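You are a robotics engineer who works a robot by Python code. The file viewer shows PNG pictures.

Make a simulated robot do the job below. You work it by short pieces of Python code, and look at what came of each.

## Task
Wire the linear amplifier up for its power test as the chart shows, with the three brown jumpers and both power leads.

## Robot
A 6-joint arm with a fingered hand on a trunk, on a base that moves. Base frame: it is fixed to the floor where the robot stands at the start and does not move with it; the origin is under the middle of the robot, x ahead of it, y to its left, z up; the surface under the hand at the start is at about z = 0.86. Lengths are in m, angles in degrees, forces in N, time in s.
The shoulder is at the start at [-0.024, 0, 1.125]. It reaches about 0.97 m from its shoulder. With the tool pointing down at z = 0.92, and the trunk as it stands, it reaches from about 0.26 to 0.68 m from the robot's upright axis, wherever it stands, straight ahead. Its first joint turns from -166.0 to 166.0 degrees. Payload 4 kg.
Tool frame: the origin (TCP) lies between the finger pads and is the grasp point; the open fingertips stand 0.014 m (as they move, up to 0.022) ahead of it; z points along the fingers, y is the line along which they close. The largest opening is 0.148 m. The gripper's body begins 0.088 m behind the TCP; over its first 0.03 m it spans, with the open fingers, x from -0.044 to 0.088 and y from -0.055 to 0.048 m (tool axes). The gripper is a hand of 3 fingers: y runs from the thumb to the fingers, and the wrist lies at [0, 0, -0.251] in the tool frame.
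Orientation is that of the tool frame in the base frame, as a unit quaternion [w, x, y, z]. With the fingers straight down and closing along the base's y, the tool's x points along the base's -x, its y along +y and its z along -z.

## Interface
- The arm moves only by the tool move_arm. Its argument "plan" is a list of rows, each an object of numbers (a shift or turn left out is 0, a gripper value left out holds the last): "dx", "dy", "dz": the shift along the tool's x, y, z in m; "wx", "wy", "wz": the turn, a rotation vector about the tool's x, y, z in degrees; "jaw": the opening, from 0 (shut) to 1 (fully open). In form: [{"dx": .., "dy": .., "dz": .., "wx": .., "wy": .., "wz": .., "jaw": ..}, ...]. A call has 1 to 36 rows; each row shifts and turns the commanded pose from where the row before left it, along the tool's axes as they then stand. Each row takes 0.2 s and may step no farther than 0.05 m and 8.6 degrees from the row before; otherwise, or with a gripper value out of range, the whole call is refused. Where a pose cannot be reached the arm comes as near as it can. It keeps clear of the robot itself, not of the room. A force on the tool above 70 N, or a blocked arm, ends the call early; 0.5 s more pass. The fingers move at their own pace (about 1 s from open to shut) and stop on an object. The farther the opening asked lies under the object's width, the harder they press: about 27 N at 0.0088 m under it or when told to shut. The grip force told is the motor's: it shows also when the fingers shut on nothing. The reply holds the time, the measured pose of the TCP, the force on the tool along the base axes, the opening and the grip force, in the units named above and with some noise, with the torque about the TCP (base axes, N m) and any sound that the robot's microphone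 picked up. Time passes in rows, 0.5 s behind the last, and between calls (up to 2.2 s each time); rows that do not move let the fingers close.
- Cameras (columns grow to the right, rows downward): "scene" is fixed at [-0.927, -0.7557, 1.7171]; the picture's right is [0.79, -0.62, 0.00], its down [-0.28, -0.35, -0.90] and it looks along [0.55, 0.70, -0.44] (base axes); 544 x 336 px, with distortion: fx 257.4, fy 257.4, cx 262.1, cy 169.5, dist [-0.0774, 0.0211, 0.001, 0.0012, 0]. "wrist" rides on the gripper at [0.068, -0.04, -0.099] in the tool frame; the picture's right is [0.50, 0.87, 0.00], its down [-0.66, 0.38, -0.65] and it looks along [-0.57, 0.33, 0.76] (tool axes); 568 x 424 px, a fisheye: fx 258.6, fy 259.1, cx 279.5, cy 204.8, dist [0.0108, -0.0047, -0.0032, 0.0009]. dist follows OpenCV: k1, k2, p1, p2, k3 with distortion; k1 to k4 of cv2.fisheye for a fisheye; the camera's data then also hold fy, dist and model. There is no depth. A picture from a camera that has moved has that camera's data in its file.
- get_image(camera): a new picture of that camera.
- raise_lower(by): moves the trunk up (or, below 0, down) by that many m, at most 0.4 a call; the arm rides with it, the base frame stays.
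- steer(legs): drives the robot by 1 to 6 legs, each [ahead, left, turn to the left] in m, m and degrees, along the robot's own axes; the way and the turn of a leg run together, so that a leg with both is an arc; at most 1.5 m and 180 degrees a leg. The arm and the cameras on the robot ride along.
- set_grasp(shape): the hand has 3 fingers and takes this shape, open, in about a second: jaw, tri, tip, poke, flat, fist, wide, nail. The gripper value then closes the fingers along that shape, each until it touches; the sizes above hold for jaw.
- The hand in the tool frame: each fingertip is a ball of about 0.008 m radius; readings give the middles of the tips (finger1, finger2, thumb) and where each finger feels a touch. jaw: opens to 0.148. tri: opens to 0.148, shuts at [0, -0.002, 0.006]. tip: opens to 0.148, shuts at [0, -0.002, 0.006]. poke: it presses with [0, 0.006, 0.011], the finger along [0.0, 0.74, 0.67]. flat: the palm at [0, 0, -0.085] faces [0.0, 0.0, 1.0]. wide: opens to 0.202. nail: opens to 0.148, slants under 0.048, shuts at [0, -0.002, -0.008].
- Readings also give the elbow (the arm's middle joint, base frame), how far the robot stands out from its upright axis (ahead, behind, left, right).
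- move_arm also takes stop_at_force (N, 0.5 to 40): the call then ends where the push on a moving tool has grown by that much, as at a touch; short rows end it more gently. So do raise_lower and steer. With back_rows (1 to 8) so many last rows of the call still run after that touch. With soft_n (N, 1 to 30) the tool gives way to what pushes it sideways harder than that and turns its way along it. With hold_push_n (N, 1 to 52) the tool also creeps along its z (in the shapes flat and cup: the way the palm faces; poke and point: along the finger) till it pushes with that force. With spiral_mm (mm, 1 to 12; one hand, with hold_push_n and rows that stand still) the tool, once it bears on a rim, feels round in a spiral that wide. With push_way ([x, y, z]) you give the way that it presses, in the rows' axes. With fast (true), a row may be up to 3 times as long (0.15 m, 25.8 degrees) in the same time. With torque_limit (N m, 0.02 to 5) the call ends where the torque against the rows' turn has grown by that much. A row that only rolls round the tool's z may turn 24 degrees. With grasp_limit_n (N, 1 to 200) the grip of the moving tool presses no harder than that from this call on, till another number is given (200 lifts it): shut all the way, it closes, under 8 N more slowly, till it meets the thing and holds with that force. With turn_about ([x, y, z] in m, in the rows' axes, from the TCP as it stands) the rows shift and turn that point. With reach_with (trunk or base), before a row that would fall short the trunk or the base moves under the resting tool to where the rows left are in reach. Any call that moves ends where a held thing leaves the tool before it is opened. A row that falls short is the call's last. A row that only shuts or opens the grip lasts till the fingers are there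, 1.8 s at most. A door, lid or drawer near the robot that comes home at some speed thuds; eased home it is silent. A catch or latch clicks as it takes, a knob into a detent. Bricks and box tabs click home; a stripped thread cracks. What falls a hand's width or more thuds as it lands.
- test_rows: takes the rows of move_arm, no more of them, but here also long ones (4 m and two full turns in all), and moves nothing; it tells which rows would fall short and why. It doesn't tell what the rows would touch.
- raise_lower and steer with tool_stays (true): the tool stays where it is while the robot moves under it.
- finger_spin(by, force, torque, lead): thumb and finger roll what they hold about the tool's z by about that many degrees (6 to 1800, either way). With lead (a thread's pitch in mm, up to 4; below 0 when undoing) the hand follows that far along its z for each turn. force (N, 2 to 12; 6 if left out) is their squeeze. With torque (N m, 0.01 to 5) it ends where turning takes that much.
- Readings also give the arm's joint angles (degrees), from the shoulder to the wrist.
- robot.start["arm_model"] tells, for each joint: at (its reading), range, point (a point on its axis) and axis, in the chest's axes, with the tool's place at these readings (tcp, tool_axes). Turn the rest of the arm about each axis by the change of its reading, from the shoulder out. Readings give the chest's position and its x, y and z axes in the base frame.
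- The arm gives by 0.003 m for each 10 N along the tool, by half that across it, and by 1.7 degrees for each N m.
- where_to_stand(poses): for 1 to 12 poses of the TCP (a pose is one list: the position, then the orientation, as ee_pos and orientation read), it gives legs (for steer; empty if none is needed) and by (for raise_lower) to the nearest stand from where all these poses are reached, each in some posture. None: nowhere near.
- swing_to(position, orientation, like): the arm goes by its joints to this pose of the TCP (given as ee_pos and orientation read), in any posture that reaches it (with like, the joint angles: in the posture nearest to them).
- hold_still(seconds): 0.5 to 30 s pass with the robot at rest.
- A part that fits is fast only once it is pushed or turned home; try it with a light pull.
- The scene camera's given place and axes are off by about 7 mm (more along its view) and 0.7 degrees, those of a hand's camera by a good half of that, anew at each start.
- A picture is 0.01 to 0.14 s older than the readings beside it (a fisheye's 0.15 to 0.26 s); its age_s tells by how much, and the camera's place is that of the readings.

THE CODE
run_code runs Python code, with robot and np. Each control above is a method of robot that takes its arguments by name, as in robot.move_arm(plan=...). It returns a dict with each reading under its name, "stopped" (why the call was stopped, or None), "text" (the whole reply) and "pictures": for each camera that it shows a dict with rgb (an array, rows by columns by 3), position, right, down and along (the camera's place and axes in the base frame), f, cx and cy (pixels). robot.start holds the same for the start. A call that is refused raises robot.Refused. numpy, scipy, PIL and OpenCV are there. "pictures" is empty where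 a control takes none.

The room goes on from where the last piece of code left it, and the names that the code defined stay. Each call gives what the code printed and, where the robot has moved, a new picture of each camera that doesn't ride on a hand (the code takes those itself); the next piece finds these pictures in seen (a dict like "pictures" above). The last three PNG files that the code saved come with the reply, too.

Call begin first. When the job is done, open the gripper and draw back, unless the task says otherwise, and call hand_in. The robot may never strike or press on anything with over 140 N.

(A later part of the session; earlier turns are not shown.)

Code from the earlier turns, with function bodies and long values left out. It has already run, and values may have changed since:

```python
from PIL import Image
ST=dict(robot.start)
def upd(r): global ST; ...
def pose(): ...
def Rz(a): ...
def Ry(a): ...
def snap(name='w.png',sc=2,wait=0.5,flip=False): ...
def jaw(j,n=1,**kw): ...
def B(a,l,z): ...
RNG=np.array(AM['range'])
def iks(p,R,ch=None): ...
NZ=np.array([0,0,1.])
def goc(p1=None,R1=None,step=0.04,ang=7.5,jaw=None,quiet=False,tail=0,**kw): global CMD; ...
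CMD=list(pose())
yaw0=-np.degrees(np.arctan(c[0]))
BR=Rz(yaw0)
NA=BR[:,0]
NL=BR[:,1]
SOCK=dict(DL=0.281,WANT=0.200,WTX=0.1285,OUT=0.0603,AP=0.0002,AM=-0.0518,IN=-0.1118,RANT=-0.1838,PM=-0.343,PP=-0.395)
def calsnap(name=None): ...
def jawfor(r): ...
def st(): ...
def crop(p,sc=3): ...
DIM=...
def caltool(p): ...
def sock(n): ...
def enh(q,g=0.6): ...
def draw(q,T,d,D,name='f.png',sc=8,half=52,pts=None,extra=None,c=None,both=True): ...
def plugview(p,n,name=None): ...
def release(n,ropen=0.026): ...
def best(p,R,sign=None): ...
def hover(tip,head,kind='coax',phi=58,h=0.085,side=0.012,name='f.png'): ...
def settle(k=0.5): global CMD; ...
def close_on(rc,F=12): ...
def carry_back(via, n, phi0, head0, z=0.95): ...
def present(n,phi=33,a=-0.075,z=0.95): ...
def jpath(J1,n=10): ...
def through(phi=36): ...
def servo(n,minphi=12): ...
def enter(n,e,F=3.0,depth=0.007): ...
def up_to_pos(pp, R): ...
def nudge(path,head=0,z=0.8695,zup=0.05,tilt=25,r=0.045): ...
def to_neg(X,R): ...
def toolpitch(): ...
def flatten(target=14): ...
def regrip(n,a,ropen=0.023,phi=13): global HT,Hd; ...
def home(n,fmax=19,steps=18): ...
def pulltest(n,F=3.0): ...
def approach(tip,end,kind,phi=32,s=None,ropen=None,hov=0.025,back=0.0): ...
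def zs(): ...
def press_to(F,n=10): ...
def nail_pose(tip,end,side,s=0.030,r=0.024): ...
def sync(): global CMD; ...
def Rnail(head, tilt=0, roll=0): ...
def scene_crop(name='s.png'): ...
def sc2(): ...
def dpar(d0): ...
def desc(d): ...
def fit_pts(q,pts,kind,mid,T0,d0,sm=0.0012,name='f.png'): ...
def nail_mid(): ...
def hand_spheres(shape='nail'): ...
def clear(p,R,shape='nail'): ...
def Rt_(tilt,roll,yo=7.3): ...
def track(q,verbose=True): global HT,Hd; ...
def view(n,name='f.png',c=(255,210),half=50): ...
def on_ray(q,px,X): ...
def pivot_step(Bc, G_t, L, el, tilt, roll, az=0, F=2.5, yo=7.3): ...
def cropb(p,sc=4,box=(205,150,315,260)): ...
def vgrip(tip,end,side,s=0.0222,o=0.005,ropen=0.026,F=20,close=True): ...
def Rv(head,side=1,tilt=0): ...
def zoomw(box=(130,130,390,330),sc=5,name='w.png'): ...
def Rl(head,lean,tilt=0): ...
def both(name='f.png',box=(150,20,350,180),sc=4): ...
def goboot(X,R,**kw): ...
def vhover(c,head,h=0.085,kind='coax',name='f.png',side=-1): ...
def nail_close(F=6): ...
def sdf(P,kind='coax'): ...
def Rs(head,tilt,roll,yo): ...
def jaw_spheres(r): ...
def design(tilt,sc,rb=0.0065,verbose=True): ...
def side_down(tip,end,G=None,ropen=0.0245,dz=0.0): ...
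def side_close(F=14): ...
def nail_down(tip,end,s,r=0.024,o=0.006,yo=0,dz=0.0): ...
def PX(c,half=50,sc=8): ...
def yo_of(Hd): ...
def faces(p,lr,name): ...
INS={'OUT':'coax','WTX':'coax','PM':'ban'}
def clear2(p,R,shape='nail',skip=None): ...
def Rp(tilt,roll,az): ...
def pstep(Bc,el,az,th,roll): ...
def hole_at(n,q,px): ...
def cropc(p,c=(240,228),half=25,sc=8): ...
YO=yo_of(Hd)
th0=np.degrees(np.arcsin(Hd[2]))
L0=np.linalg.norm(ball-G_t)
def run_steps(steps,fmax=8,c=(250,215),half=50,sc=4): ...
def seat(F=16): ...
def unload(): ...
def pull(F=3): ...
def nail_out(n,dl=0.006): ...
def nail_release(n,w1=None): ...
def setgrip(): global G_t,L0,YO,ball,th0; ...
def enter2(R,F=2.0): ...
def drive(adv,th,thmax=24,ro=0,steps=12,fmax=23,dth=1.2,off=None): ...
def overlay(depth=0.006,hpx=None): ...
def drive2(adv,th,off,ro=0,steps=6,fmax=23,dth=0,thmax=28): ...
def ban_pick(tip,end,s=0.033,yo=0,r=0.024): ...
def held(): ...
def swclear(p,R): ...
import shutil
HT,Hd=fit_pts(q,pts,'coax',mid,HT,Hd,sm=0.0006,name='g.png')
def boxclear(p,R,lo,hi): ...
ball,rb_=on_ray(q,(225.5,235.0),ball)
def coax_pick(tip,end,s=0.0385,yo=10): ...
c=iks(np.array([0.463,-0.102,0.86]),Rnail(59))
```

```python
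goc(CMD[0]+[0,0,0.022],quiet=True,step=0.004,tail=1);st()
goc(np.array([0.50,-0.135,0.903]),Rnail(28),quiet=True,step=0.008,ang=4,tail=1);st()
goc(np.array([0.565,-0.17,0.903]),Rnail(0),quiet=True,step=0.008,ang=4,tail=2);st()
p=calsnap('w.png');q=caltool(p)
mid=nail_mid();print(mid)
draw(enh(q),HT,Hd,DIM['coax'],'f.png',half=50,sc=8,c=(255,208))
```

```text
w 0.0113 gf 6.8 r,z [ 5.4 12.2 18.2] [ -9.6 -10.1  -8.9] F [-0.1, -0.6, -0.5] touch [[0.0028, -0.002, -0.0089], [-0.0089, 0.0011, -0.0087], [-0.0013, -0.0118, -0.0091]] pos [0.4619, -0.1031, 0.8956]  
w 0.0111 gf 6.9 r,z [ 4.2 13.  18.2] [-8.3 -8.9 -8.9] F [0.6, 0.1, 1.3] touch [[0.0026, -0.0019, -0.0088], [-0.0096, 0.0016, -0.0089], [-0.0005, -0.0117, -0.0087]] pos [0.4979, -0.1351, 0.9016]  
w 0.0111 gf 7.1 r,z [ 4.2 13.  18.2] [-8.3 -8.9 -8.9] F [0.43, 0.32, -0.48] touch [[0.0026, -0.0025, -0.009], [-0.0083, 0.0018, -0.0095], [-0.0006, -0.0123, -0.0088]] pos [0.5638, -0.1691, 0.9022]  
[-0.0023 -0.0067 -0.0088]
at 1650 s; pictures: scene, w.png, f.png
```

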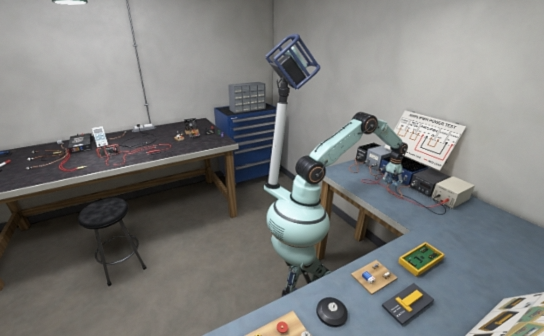

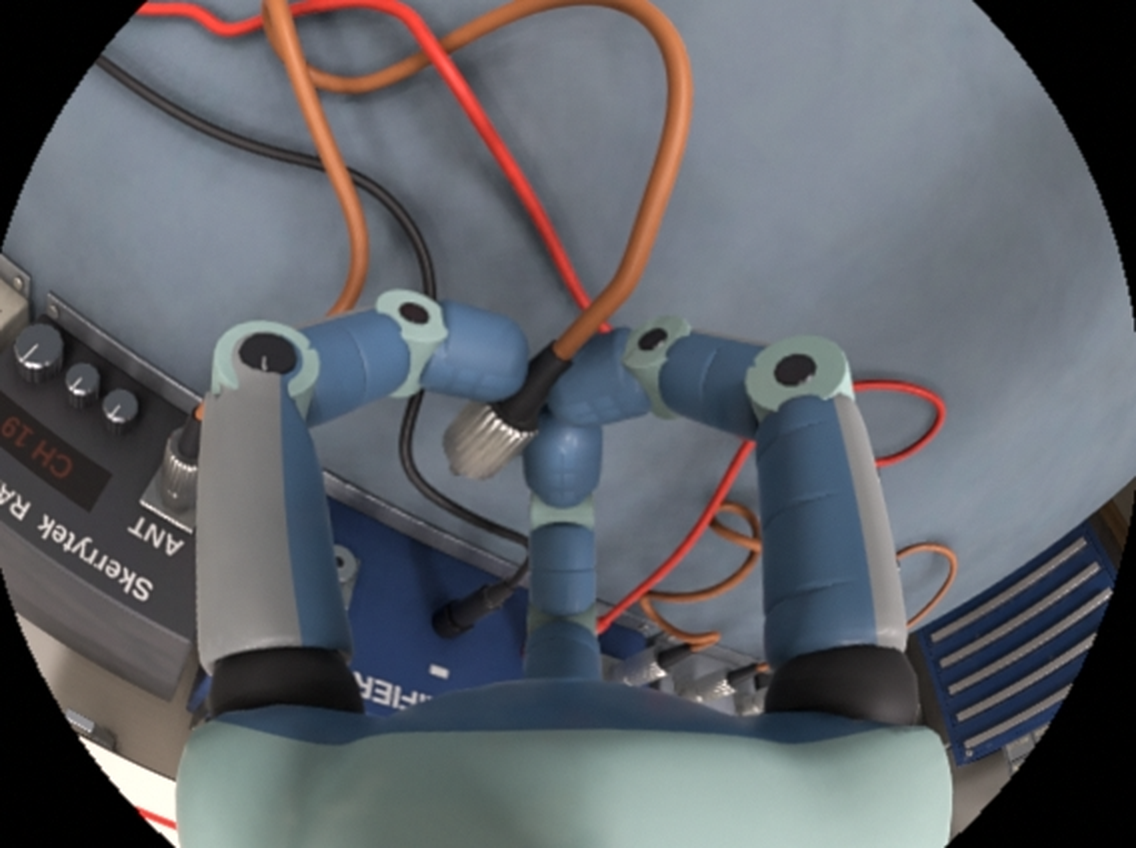

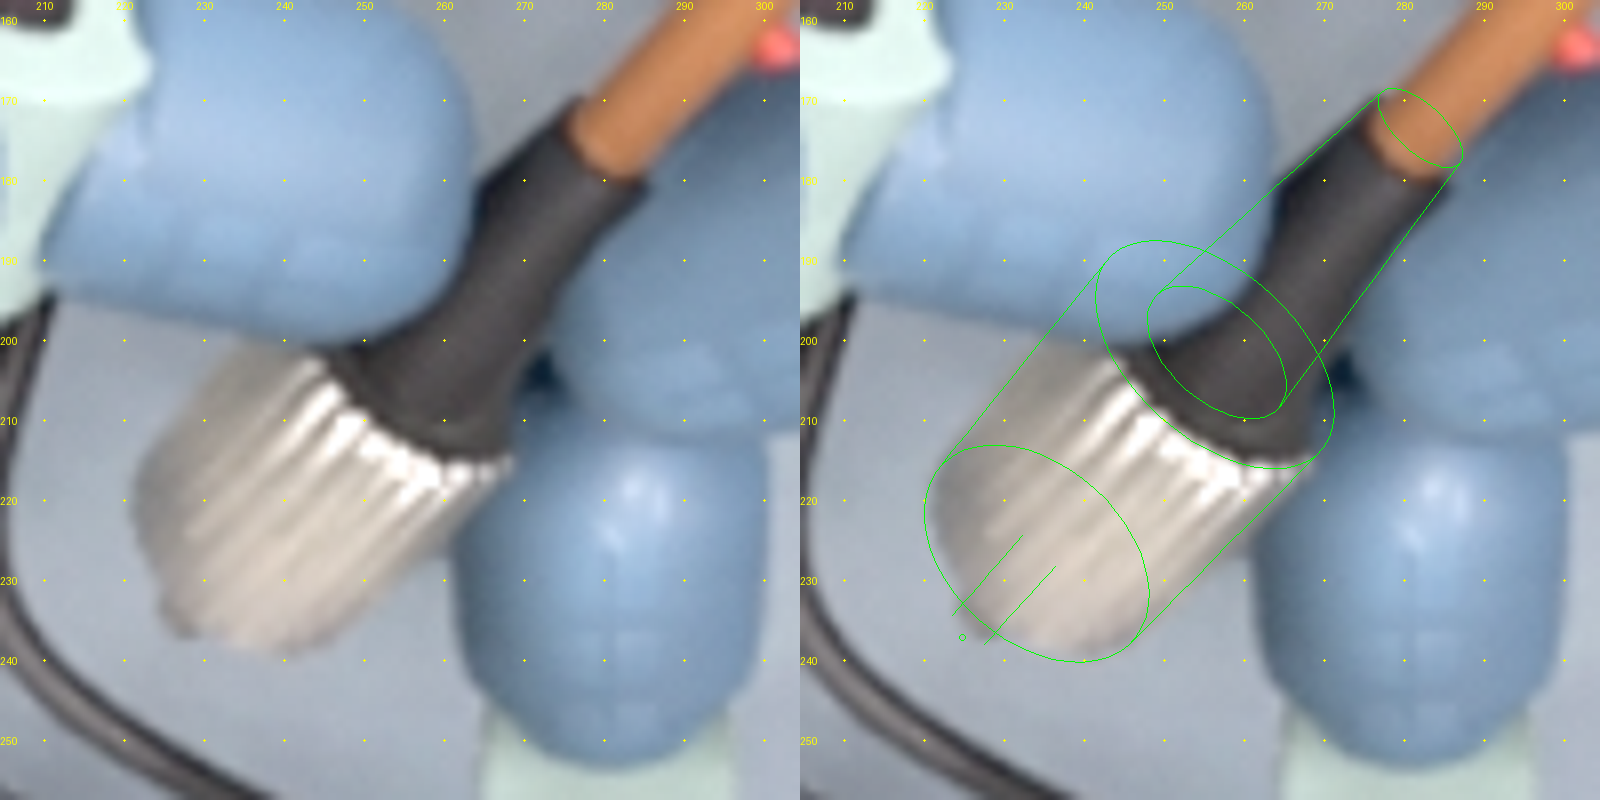

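```python
f_=PX((255,208),50,8)
pts={'tip':f_([(180,625)]),'bar':f_([(218,362),(165,430),(375,605),(445,535)]),'front':f_([(131,510),(143,565),(235,647),(285,656),(320,647)]),'rear':f_([(335,382),(385,428),(450,460)]),'endc':f_([(608,140)]),'boot':f_([(505,162),(552,118)])}
mid=np.array([-0.002,-0.006,-0.0086])
HT,Hd=fit_pts(q,pts,'coax',mid,HT,Hd,sm=0.0006,name=None);setgrip();print(YO,th0,L0)
n='IN';H=sock(n);print(H)
for ro in (0,-4,-8):
    for (el,az,th,adv) in [(12,4,th0,-0.014),(12,4,th0,0),(4,1,8,0.0048),(0,0,18,0.0075),(0,0,24,0.014)]:
        P,R=pstep(H+adv*NA,el,az,th,ro);print(ro,el,round(th),clear2(P,R,skip=n))
ro=-3
P,R=pstep(H-0.014*NA-0.002*NZ,12,4,th0,ro)
goc(P-0.03*NA+[0,0,0.008],R,quiet=True,step=0.008,ang=3,tail=1);st()
goc(P,R,quiet=True,step=0.004,tail=1,stop_at_force=3);settle(0.5);st();print(clear2(*pose(),skip=n),ST['joint angles'])
p=snap(None);q=caltool(p);pp,R_=CMD
draw(enh(q),HT,Hd,DIM['coax'],'f.png',half=50,sc=8,c=(248,216),extra=[R_.T@(sock(n)-pp)])
```

```text
tip [-41.  -11.3  -6.6] d [-0.994 -0.099  0.037] theta(from tip plane) 2.1 azim -174.3 pinch s=39.4 off [-0.2  1.4 -0.5] res [-0.6 -0.1 -1.3 -1.2  0.7  0.8 -0.3 -0.7 -0.2  0.   0.3  1.1  1.4  1.   2.1 -2.1  0.2 -0.  -0.3  2.3 -0.8]
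5.705104670644397 2.120506953733837 0.03788876366546353
[ 0.6912 -0.1997  0.9018]
0 12 2 {'panel': 23.7, 'table': 19.5, 'RANT': 11.3}
0 12 2 {'panel': 9.7, 'table': 19.5, 'RANT': 11.3}
0 4 8 {'panel': 2.2, 'table': 25.7}
0 0 18 {'panel': 2.9, 'table': 25.7}
0 0 24 {'panel': 0.7, 'table': 23.1}
-4 12 2 {'panel': 23.2, 'table': 18.2}
-4 12 2 {'panel': 9.2, 'table': 18.2}
-4 4 8 {'panel': 2.0, 'table': 24.4}
-4 0 18 {'panel': 2.9, 'table': 24.4}
-4 0 24 {'panel': 0.7, 'table': 21.8}
-8 12 2 {'panel': 22.7, 'table': 16.9, 'AM': 11.6}
-8 12 2 {'panel': 8.7, 'table': 16.9, 'AM': 10.7}
-8 4 8 {'panel': 1.8, 'table': 23.1, 'AM': 10.8}
-8 0 18 {'panel': 2.9, 'table': 23.1}
-8 0 24 {'panel': 0.7, 'table': 20.6}
w 0.0077 gf 6.5 r,z [ 4.2 12.5 17.5] [-8.3 -8.9 -6.9] F [-0.1, 0.5, -0.5] touch [[0.0005, 0.0009, -0.0071], [-0.0064, 0.0032, -0.0069], [-0.0013, -0.0116, -0.0084]] pos [0.6101, -0.1808, 0.8874]  
w 0.0076 gf 6.9 r,z [ 3.6 12.6 17.5] [-8.4 -7.9 -6.9] F [-0.18, -0.11, -0.28] touch [[-0.0001, 0.0017, -0.0067], None, [-0.0014, -0.012, -0.0077]] pos [0.6384, -0.1864, 0.881]  
{'panel': 25.8, 'table': 14.6, 'RANT': 11.8} [15.5, 48.3, 0.0, 72.1, 1.5, 38.0, -105.7]
at 1655 s; pictures: scene, f.png
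```

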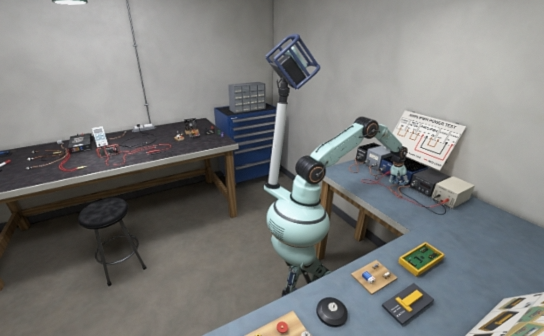

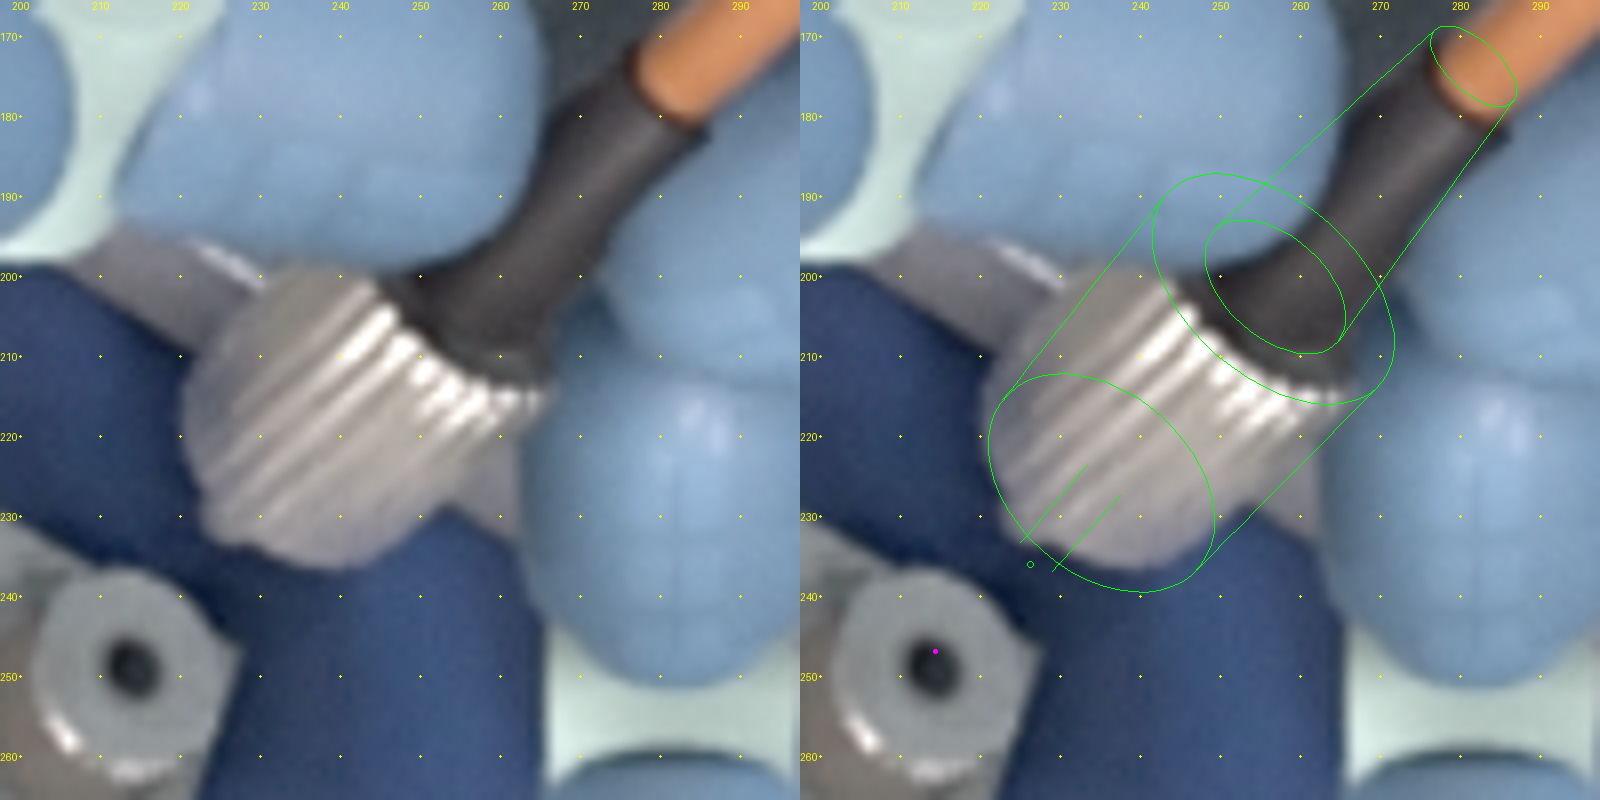

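```python
f_=PX((248,216),50,8)
pts={'tip':f_([(220,530)]),'bar':f_([(262,290),(218,335),(450,508),(510,450)]),'front':f_([(182,420),(192,470),(285,562),(335,569),(375,560)]),'rear':f_([(385,292),(435,348),(500,385)]),'endc':f_([(668,88)]),'boot':f_([(568,112),(610,75)])}
mid=np.array([-0.001,-0.0056,-0.0074])
HT,Hd=fit_pts(q,pts,'coax',mid,HT,Hd,sm=0.0006,name='g.png');setgrip();print(YO,th0,L0)
H=hole_at(n,q,f_([(133,668)])[0]);print((H-sock(n))@BR*1000)
ball,rb_=on_ray(q,f_([(227,519)])[0],ball);print(ball,f_([(227,519)]))
P,R=pstep(H-0.014*NA-0.002*NZ,11,4,th0,ro)
goc(H-0.009*(R@rb_)-R@ball,R,quiet=True,step=0.002,ang=1,tail=1,stop_at_force=2);settle(0.0);st()
p=snap(None);q=caltool(p);pp,R_=CMD
draw(enh(q),HT,Hd,DIM['coax'],'f.png',half=20,sc=18,c=(226,232),extra=[R_.T@(H-pp)])
```

```text
tip [-41.1 -12.8  -4.3] d [-0.985 -0.159  0.067] theta(from tip plane) 3.9 azim -170.8 pinch s=40.9 off [-0.1  0.7 -0.3] res [-0.3  0.1 -1.9 -2.1  2.   1.1 -0.3 -0.5 -0.2  0.3 -0.4  0.6  1.5  1.8  5.6 -1.8  0.3 -0.4 -0.2  1.1 -0.5]
9.182039637535672 3.8524365399640796 0.03937365817131044
[0.     0.2265 1.2987]
[-0.0394 -0.0126 -0.0042] [(225.875, 230.375)]
w 0.0076 gf 6.8 r,z [ 3.6 12.6 17.5] [-8.4 -7.9 -6.9] F [-0.35, 0.36, -0.19] touch [[0.0003, 0.0011, -0.0066], [-0.0085, 0.0028, -0.006], [-0.0004, -0.0123, -0.0073]] pos [0.6462, -0.1901, 0.8916]
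at 1658 s; pictures: scene, g.png, f.png
```

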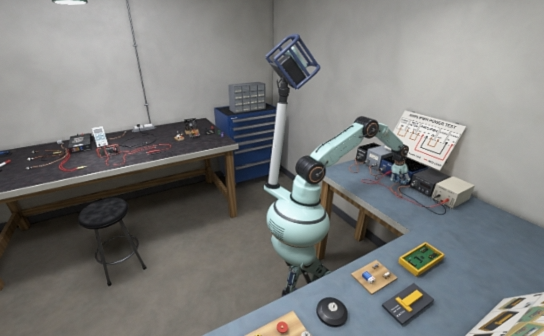

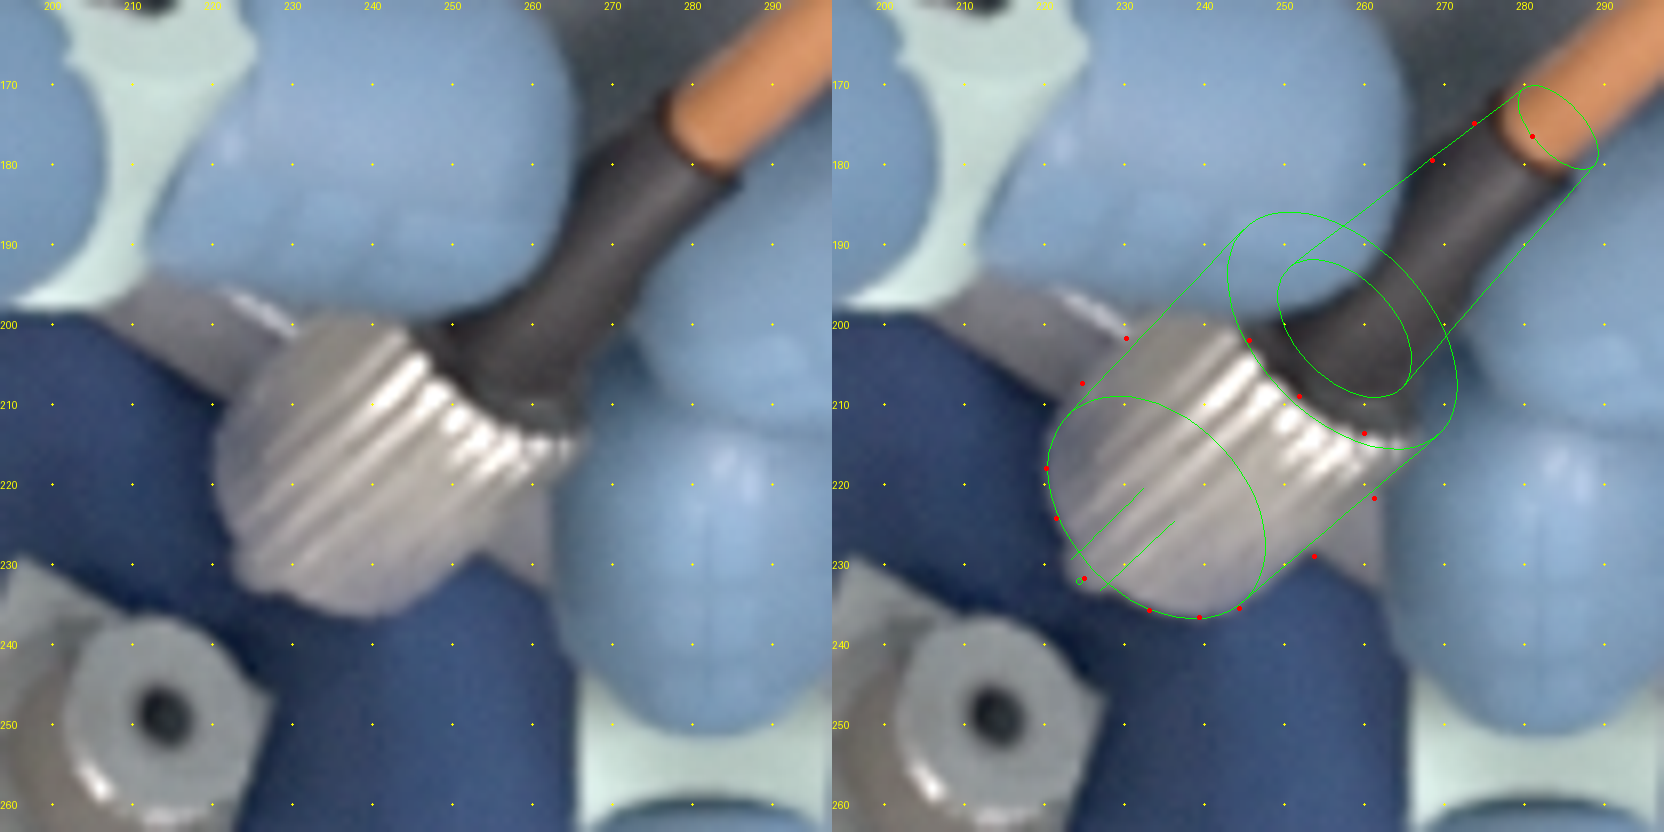

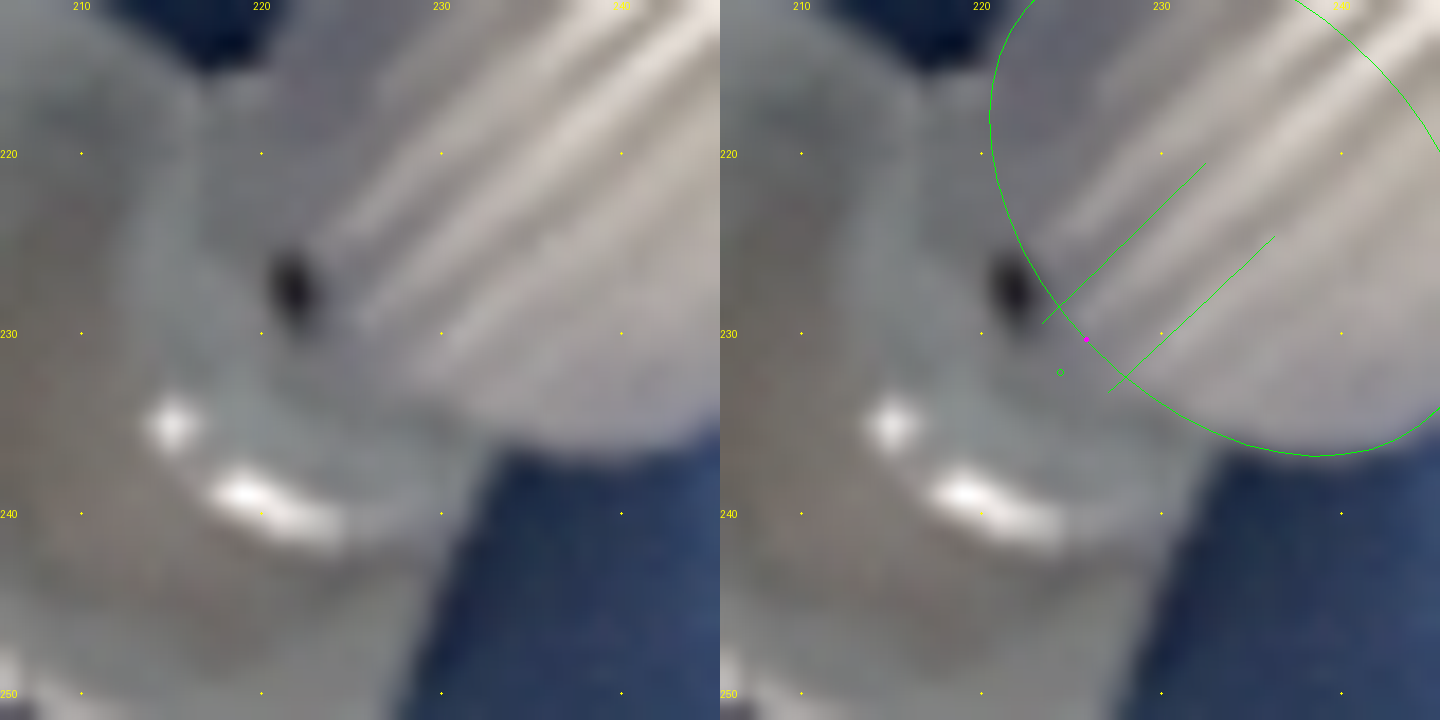

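```python
H0=H.copy();H=hole_at(n,q,(224.0,228.2));print((H-H0)@BR*1000)
enter2(R)
p=snap(None);q=caltool(p);pp,R_=CMD
draw(enh(q),HT,Hd,DIM['coax'],'g.png',half=20,sc=18,c=(226,232),extra=[R_.T@(H-pp)])
```

```text
[-0.     -1.6228 -0.5857]
[-0.3  0.  -0.4] [ 0.2445  0.0948 -0.1457]
t 1663.0 pos [0.6533, -0.189, 0.8875] F [-0.6, 0.3, -1.0] w 0.0072 gf 7.2 J [15.5, 49.6, 0.0, 68.4, 2.2, 39.5, -109.4] stopped in row 5: the force on the tool changed by as much as was aske
   err mm [0. 0. 0.] deg [0. 0. 0.]
[-0.8  0.2  0. ] [-0.4567  2.1727 -0.2083]
w 0.0072 gf 7.4 r,z [ 3.6 11.2 17.2] [-8.4 -9.  -7.6] F [-0.76, 0.29, 0.03] touch [[0.0001, 0.0015, -0.0078], None, [-0.0011, -0.0116, -0.0079]] pos [0.653, -0.1894, 0.8842]  
{'panel': 15.2, 'table': 17.3} [15.5, 49.7, 0.0, 68.4, 2.2, 39.4, -109.4]
at 1664 s; pictures: scene, f.png, g.png
```

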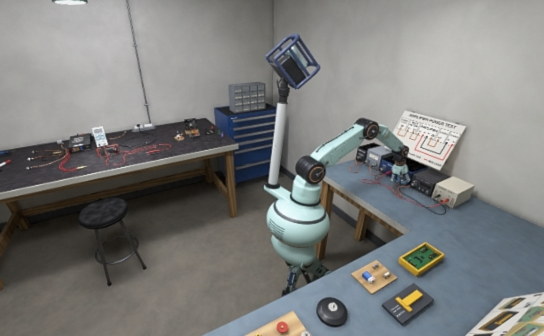

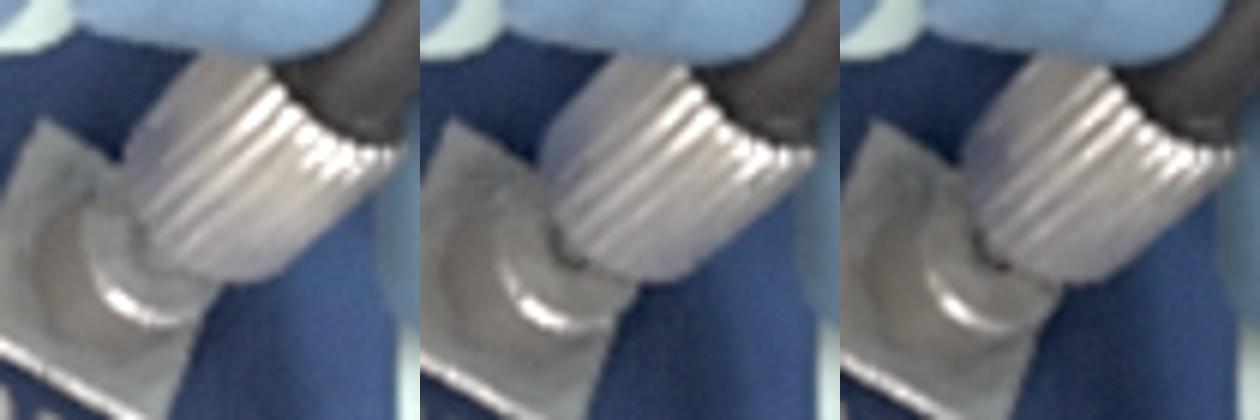

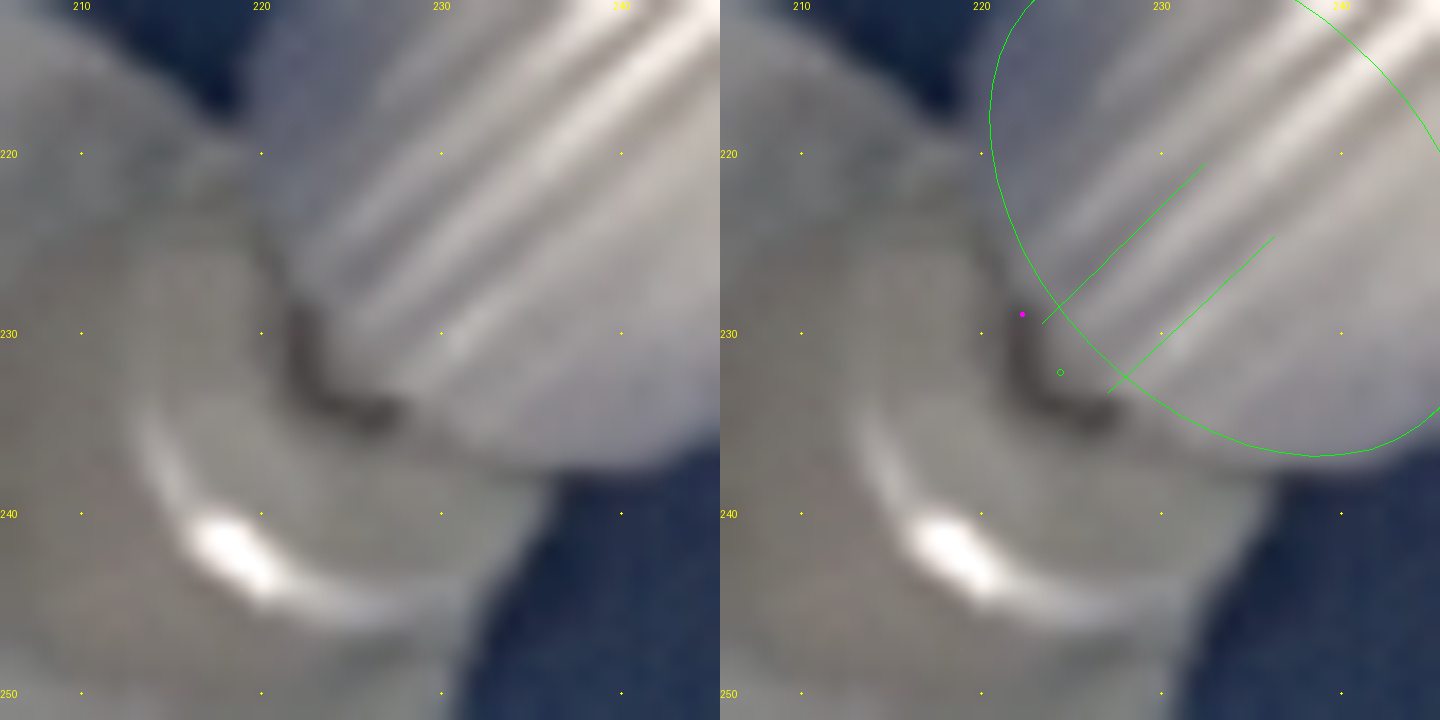

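```python
H=hole_at(n,q,(225.2,231.4));print((CMD[0]+CMD[1]@ball-H)@BR*1000)
run_steps([(10,3.6,4.8,ro,.0006),(8.8,3.3,5.8,ro,.0016),(7.3,3,7,ro,.0026),(5.5,2,9,ro,.0036)],c=(242,220),half=40,sc=5,fmax=6);st()
```

```text
[-0.471  -0.0227 -0.5266]
(10, 3.6, 5, 0.0006) [-2.5  0.1 -0.5] gf 6.9 w 0.0072 [] {'panel': 13.9, 'table': 21.6}
(8.8, 3.3, 6, 0.0016) [-4.3  0.6 -0.8] gf 6.6 w 0.0073 [] {'panel': 12.7, 'table': 22.3}
(7.3, 3, 7, 0.0026) [-4.9  0.2 -0.4] gf 7.0 w 0.0073 [] {'panel': 11.5, 'table': 23.5}
(5.5, 2, 9, 0.0036) [-3.6 -0.6 -1. ] gf 7.2 w 0.0073 [] {'panel': 10.1, 'table': 24.6}
w 0.0073 gf 7.2 r,z [ 4.4 11.2 17.2] [-9.1 -9.  -7.6] F [-3.68, 0.0, -0.96] touch [[-0.0001, 0.001, -0.0078], None, [-0.0012, -0.0119, -0.008]] pos [0.6567, -0.1889, 0.8913]
at 1669 s; pictures: scene, f.png
```

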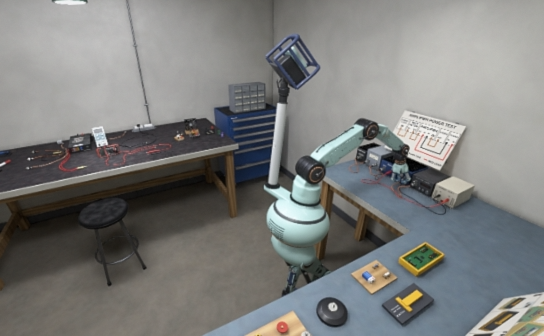

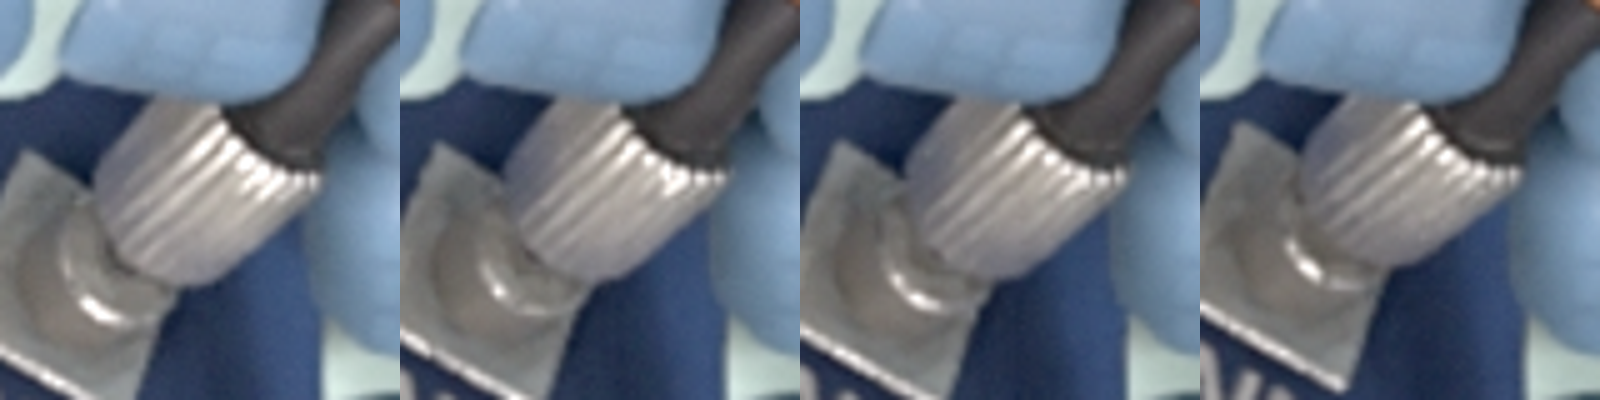

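```python
run_steps([(3.7,1,11,ro,.0045),(1.8,.5,13.5,ro,.0053),(0,0,16,ro,.0062),(0,0,18,ro,.007)],c=(246,218),half=40,sc=5,fmax=9);shutil.copy('f.png','g.png')
q=overlay(0.005)
```

```text
(3.7, 1, 11, 0.0045) [-4.2 -0.1 -0.9] gf 6.7 w 0.0073 [] {'panel': 8.8, 'table': 25.8}
(1.8, 0.5, 14, 0.0053) [-6.  -0.5 -1. ] gf 7.1 w 0.0073 [] {'panel': 8.2, 'table': 26.8}
(0, 0, 16, 0.0062) [-5.8 -0.5 -1.1] gf 7.0 w 0.0073 [] {'panel': 7.5, 'table': 27.8}
(0, 0, 18, 0.007) [-7.9 -0.7 -1.4] gf 7.4 w 0.0073 [] {'panel': 8.0, 'table': 26.9}
w 0.0073 gf 7.3 r,z [ 4.4 11.2 17.2] [-9.1 -9.  -7.6] F [-7.69, 0.46, -1.21] touch [[-0.0006, 0.0015, -0.0078], None, [-0.0016, -0.012, -0.005]] pos [0.6585, -0.1902, 0.8941]
at 1675 s; pictures: scene, g.png, f.png
```

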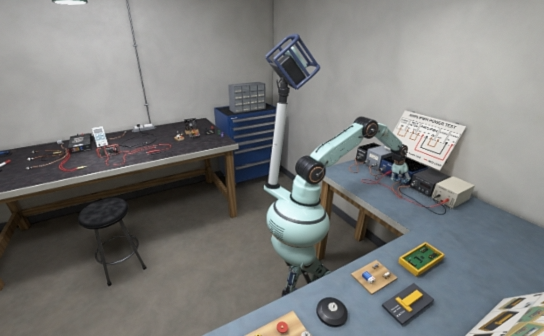

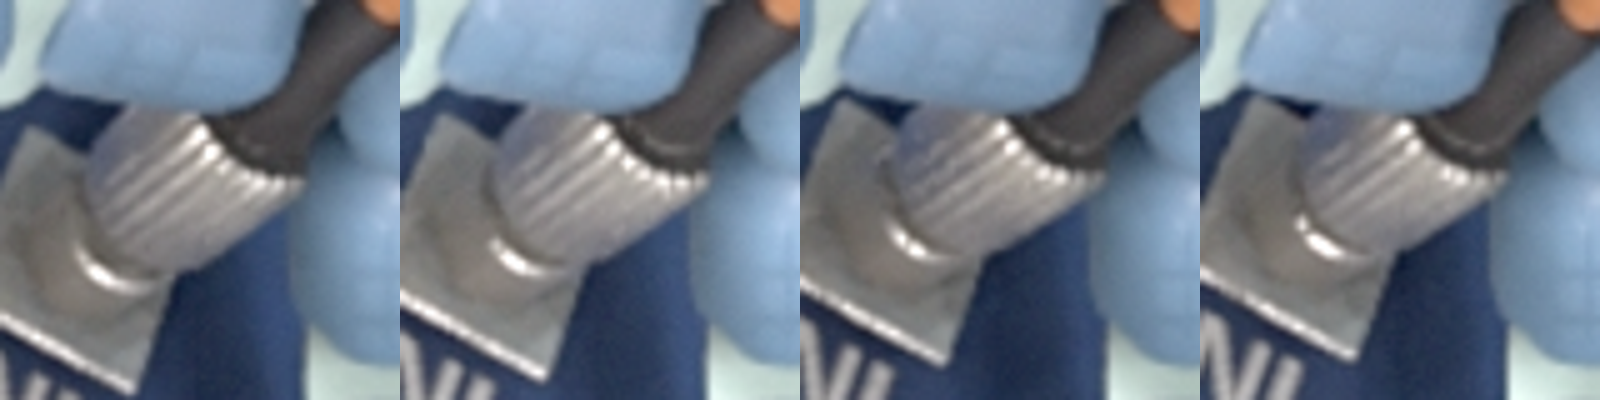

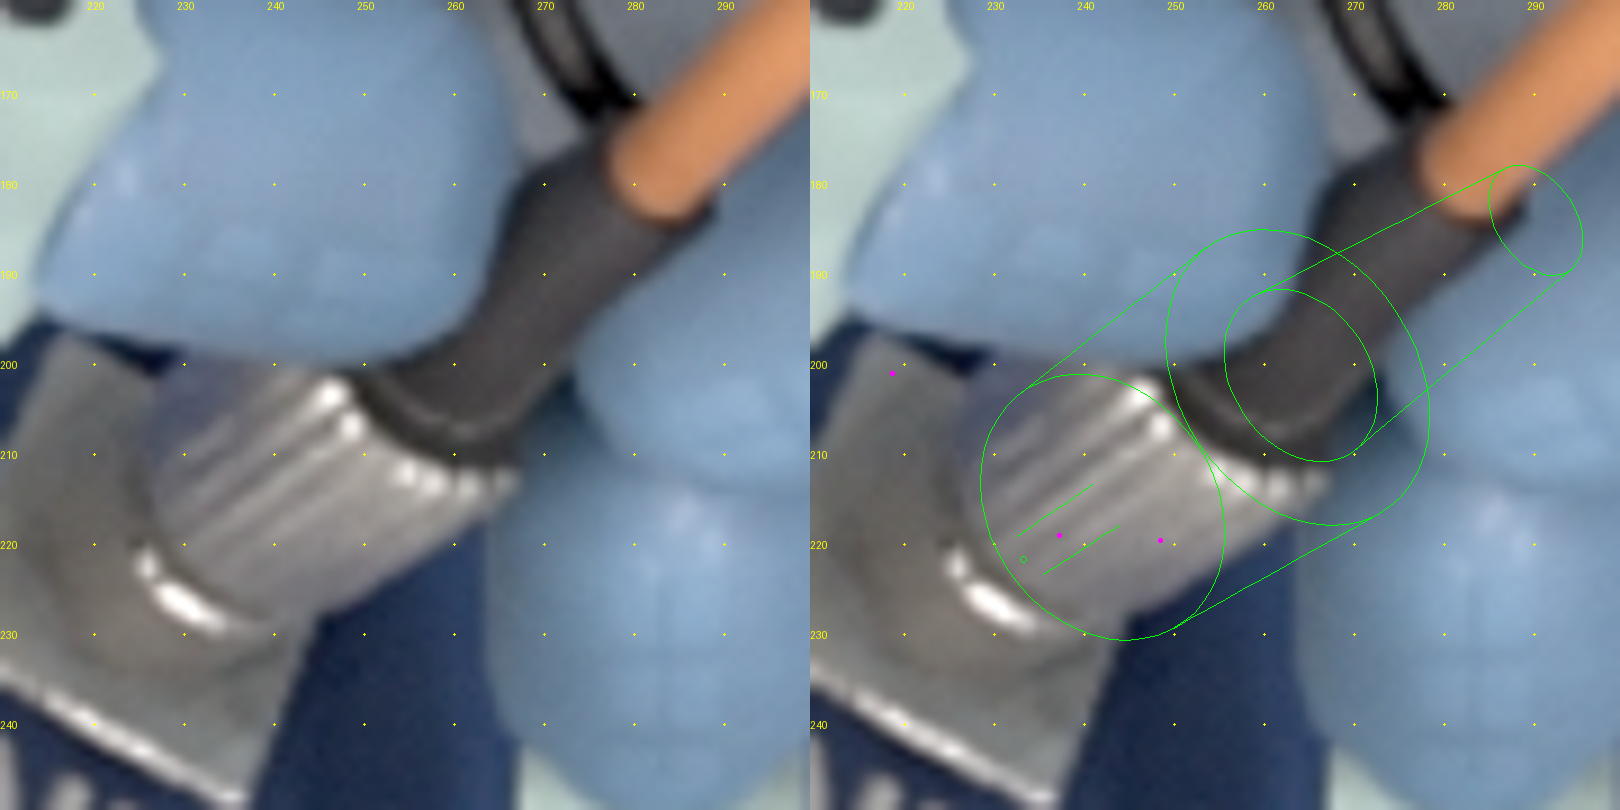

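```python
jaw(0.0,1,grasp_limit_n=9);st()
off=0.0016*NL-0.0011*NZ
adv,th,sn=drive2(0.007,18,off,ro,steps=7,dth=1.0,thmax=24,fmax=21);st()
```

```text
w 0.0072 gf 8.8 r,z [ 3.7 11.2 17.2] [-8.9 -9.  -7.6] F [-7.67, 0.84, -1.61] touch [[-0.0001, 0.0005, -0.0079], None, [-0.0022, -0.0119, -0.0067]] pos [0.6586, -0.1902, 0.8942]  
0.008 19.0 [-8.6 -1.4 -1.4] gf 9.1 w 0.0072 [] {'panel': 8.3, 'table': 25.2}
0.009 20.0 [-10.1  -0.9  -1.6] gf 8.8 w 0.0073 [] {'panel': 8.9, 'table': 24.0}
0.01 21.0 [-12.6  -1.7  -3.4] gf 9.5 w 0.0073 [] {'panel': 9.3, 'table': 23.9}
0.011 22.0 [-12.5  -1.5  -2.2] gf 9.0 w 0.0073 [] {'panel': 11.6, 'table': 22.3}
0.012 23.0 [-10.2  -1.5  -2.1] gf 8.8 w 0.0073 [] {'panel': 11.3, 'table': 21.5}
0.013 24 [-9.6 -2.2 -2.9] gf 9.0 w 0.0072 [] {'panel': 10.0, 'table': 23.3}
0.014 24 [-10.3  -2.   -2.7] gf 8.5 w 0.0073 ['heard: snap'] {'panel': 8.5, 'table': 22.6}
w 0.0073 gf 8.5 r,z [ 3.7 11.1 16. ] [-9.4 -9.3 -8.5] F [-10.5, -0.13, -2.7] touch [[-0.0001, 0.0014, -0.0077], None, [-0.0022, -0.0132, -0.0043]] pos [0.6648, -0.1886, 0.8933]
at 1684 s; pictures: scene, f.png
```

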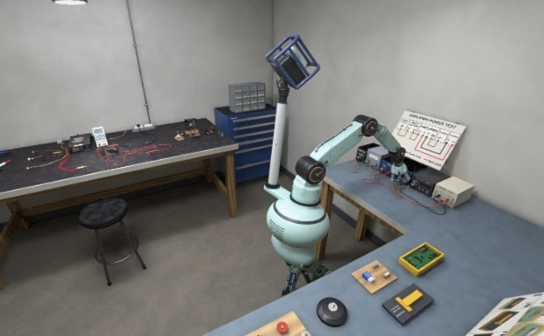

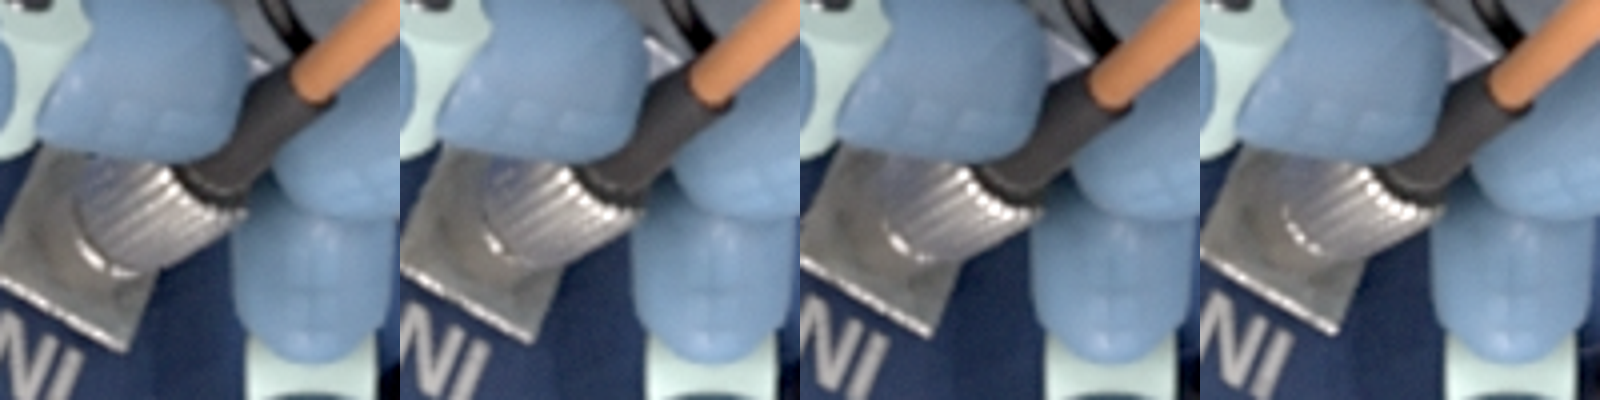

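```python
adv,th,sn=drive2(adv,th,off,ro,steps=2,dth=0,thmax=24,fmax=14);st()
unload();pull(2.0);INS[n]='coax'
unload()
p=nail_release(n,w1=0.016)
```

```text
0.015 24 [-12.   -1.3  -1.7] gf 8.4 w 0.0071 [] {'panel': 9.3, 'table': 23.5}
0.016 24 [-12.9  -1.9  -2.5] gf 9.1 w 0.0071 [] {'panel': 9.3, 'table': 23.9}
w 0.0071 gf 9.1 r,z [ 3.7 11.1 16. ] [-9.4 -9.3 -8.5] F [-13.05, 0.46, -2.52] touch [[0.0, 0.0004, -0.0087], None, [-0.0037, -0.0125, -0.0044]] pos [0.6639, -0.1893, 0.8946]  
unloaded [ 0.4  0.3 -0.5]
pull [2.4 0.2 0.4] moved -0.4 []
unloaded [0.5 0.4 0.1]
loose [ 0.2 -0.5  0.2] {'panel': 6.0, 'table': 17.4} [None, [-0.0126, 0.0031, -0.005], [-0.0012, -0.0096, -0.008]]
[-0.1 -0.  -0.1]
{'panel': 12.5, 'table': 14.1} None
[0.4 0.1 0. ] None
[ 0.4 -0.1 -1. ] None
at 1701 s; pictures: scene, w.png, f.png
```

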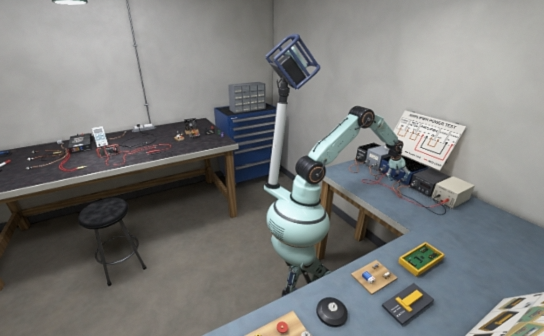

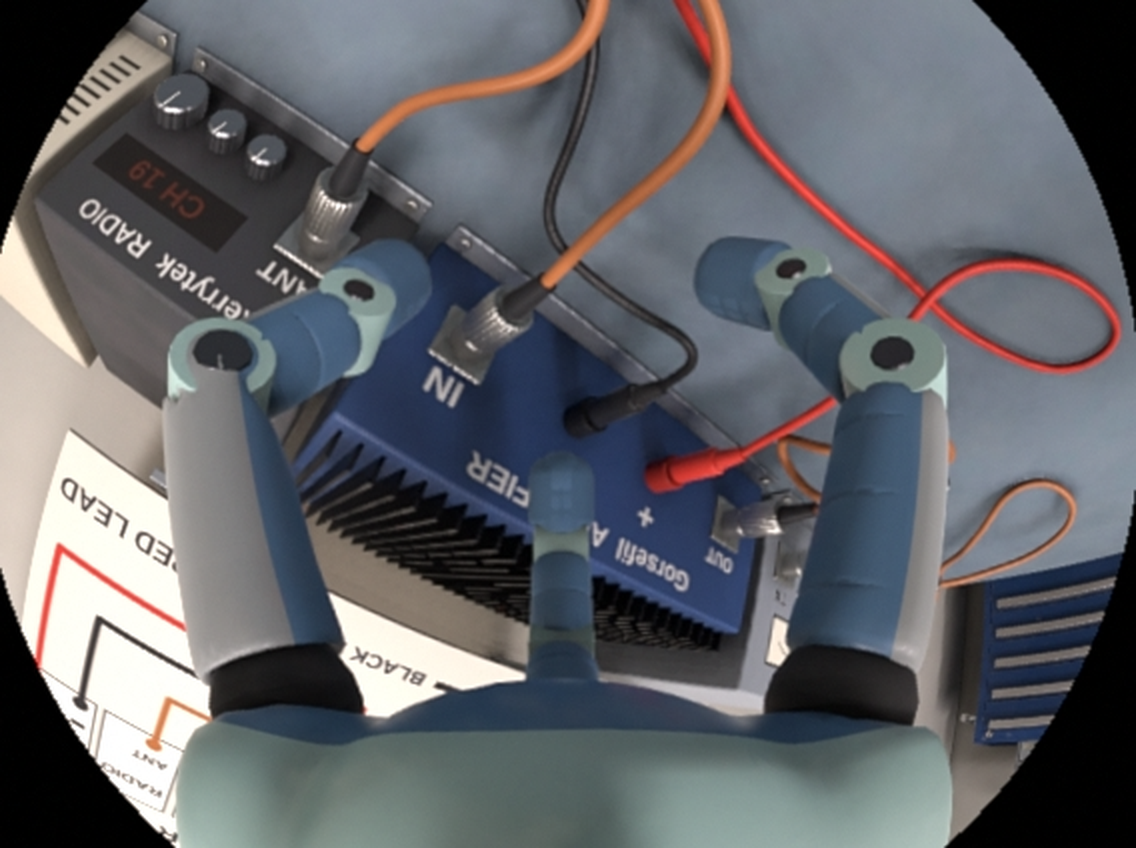

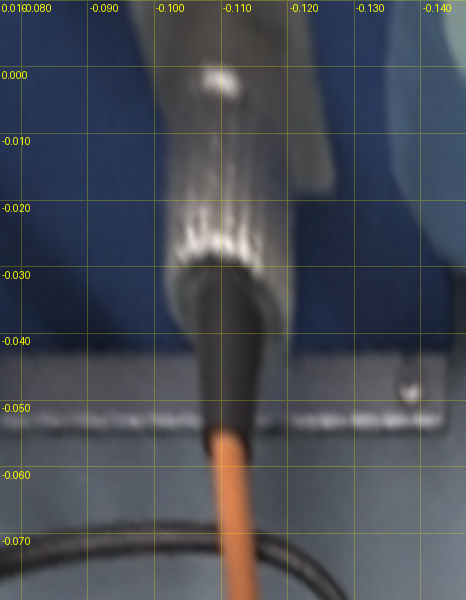

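```python
goc(CMD[0]-0.03*NA+[0,0,0.03],quiet=True,step=0.015)
jaw(0.7,2)
views={}
for names in (('PM','PP'),('IN','RANT'),('AP','AM'),('WTX','OUT'),('DL','WANT')):
    l=np.mean([SOCK[k] for k in names])
    X=B(-0.085,l,0.975);R=Rnail(yaw0-30,0);R=Rz(yaw0)@Ry(-15)@Rz(-yaw0)@R
    c=[k for k in iks(X,R) if k[0][5]>0];print(names,c[:1],clear2(X,R))
    goc(X,R,quiet=True,step=0.025,tail=1);upd(robot.hold_still(seconds=0.5))
    p=calsnap('w_%s.png'%names[0])
    for k in names: views[k]=plugview(p,k)
order=['DL','WANT','WTX','OUT','AP','AM','IN','RANT','PM','PP']
ims=[np.array(views[k].convert('RGB')) if hasattr(views[k],'convert') else np.array(views[k]) for k in order]
ims=[a[:,60:400] for a in ims]
Image.fromarray(np.hstack(ims[:5])).save('f.png');Image.fromarray(np.hstack(ims[5:])).save('g.png')
```

```text
('PM', 'PP') [(array([ 39.,  54.,   0.,  46.,  14.,  61., -94.]), 44.0)] {'panel': -14.0, 'table': 93.8}
('IN', 'RANT') [(array([ 21.,  39.,   0.,  75.,   7.,  45., -75.]), 70.0)] {'panel': -14.0, 'table': 93.8}
('AP', 'AM') [(array([  9.,  37.,   0.,  77.,   1.,  43., -59.]), 70.0)] {'panel': -13.4, 'table': 93.8}
('WTX', 'OUT') [(array([ -3.,  39.,   0.,  73.,  -5.,  46., -44.]), 69.0)] {'panel': -13.4, 'table': 93.8}
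('DL', 'WANT') [(array([-15.,  48.,   0.,  56., -10.,  56., -30.]), 54.0)] {'panel': -13.4, 'table': 93.8}
at 1718 s; pictures: scene, w_DL.png, f.png, g.png
```

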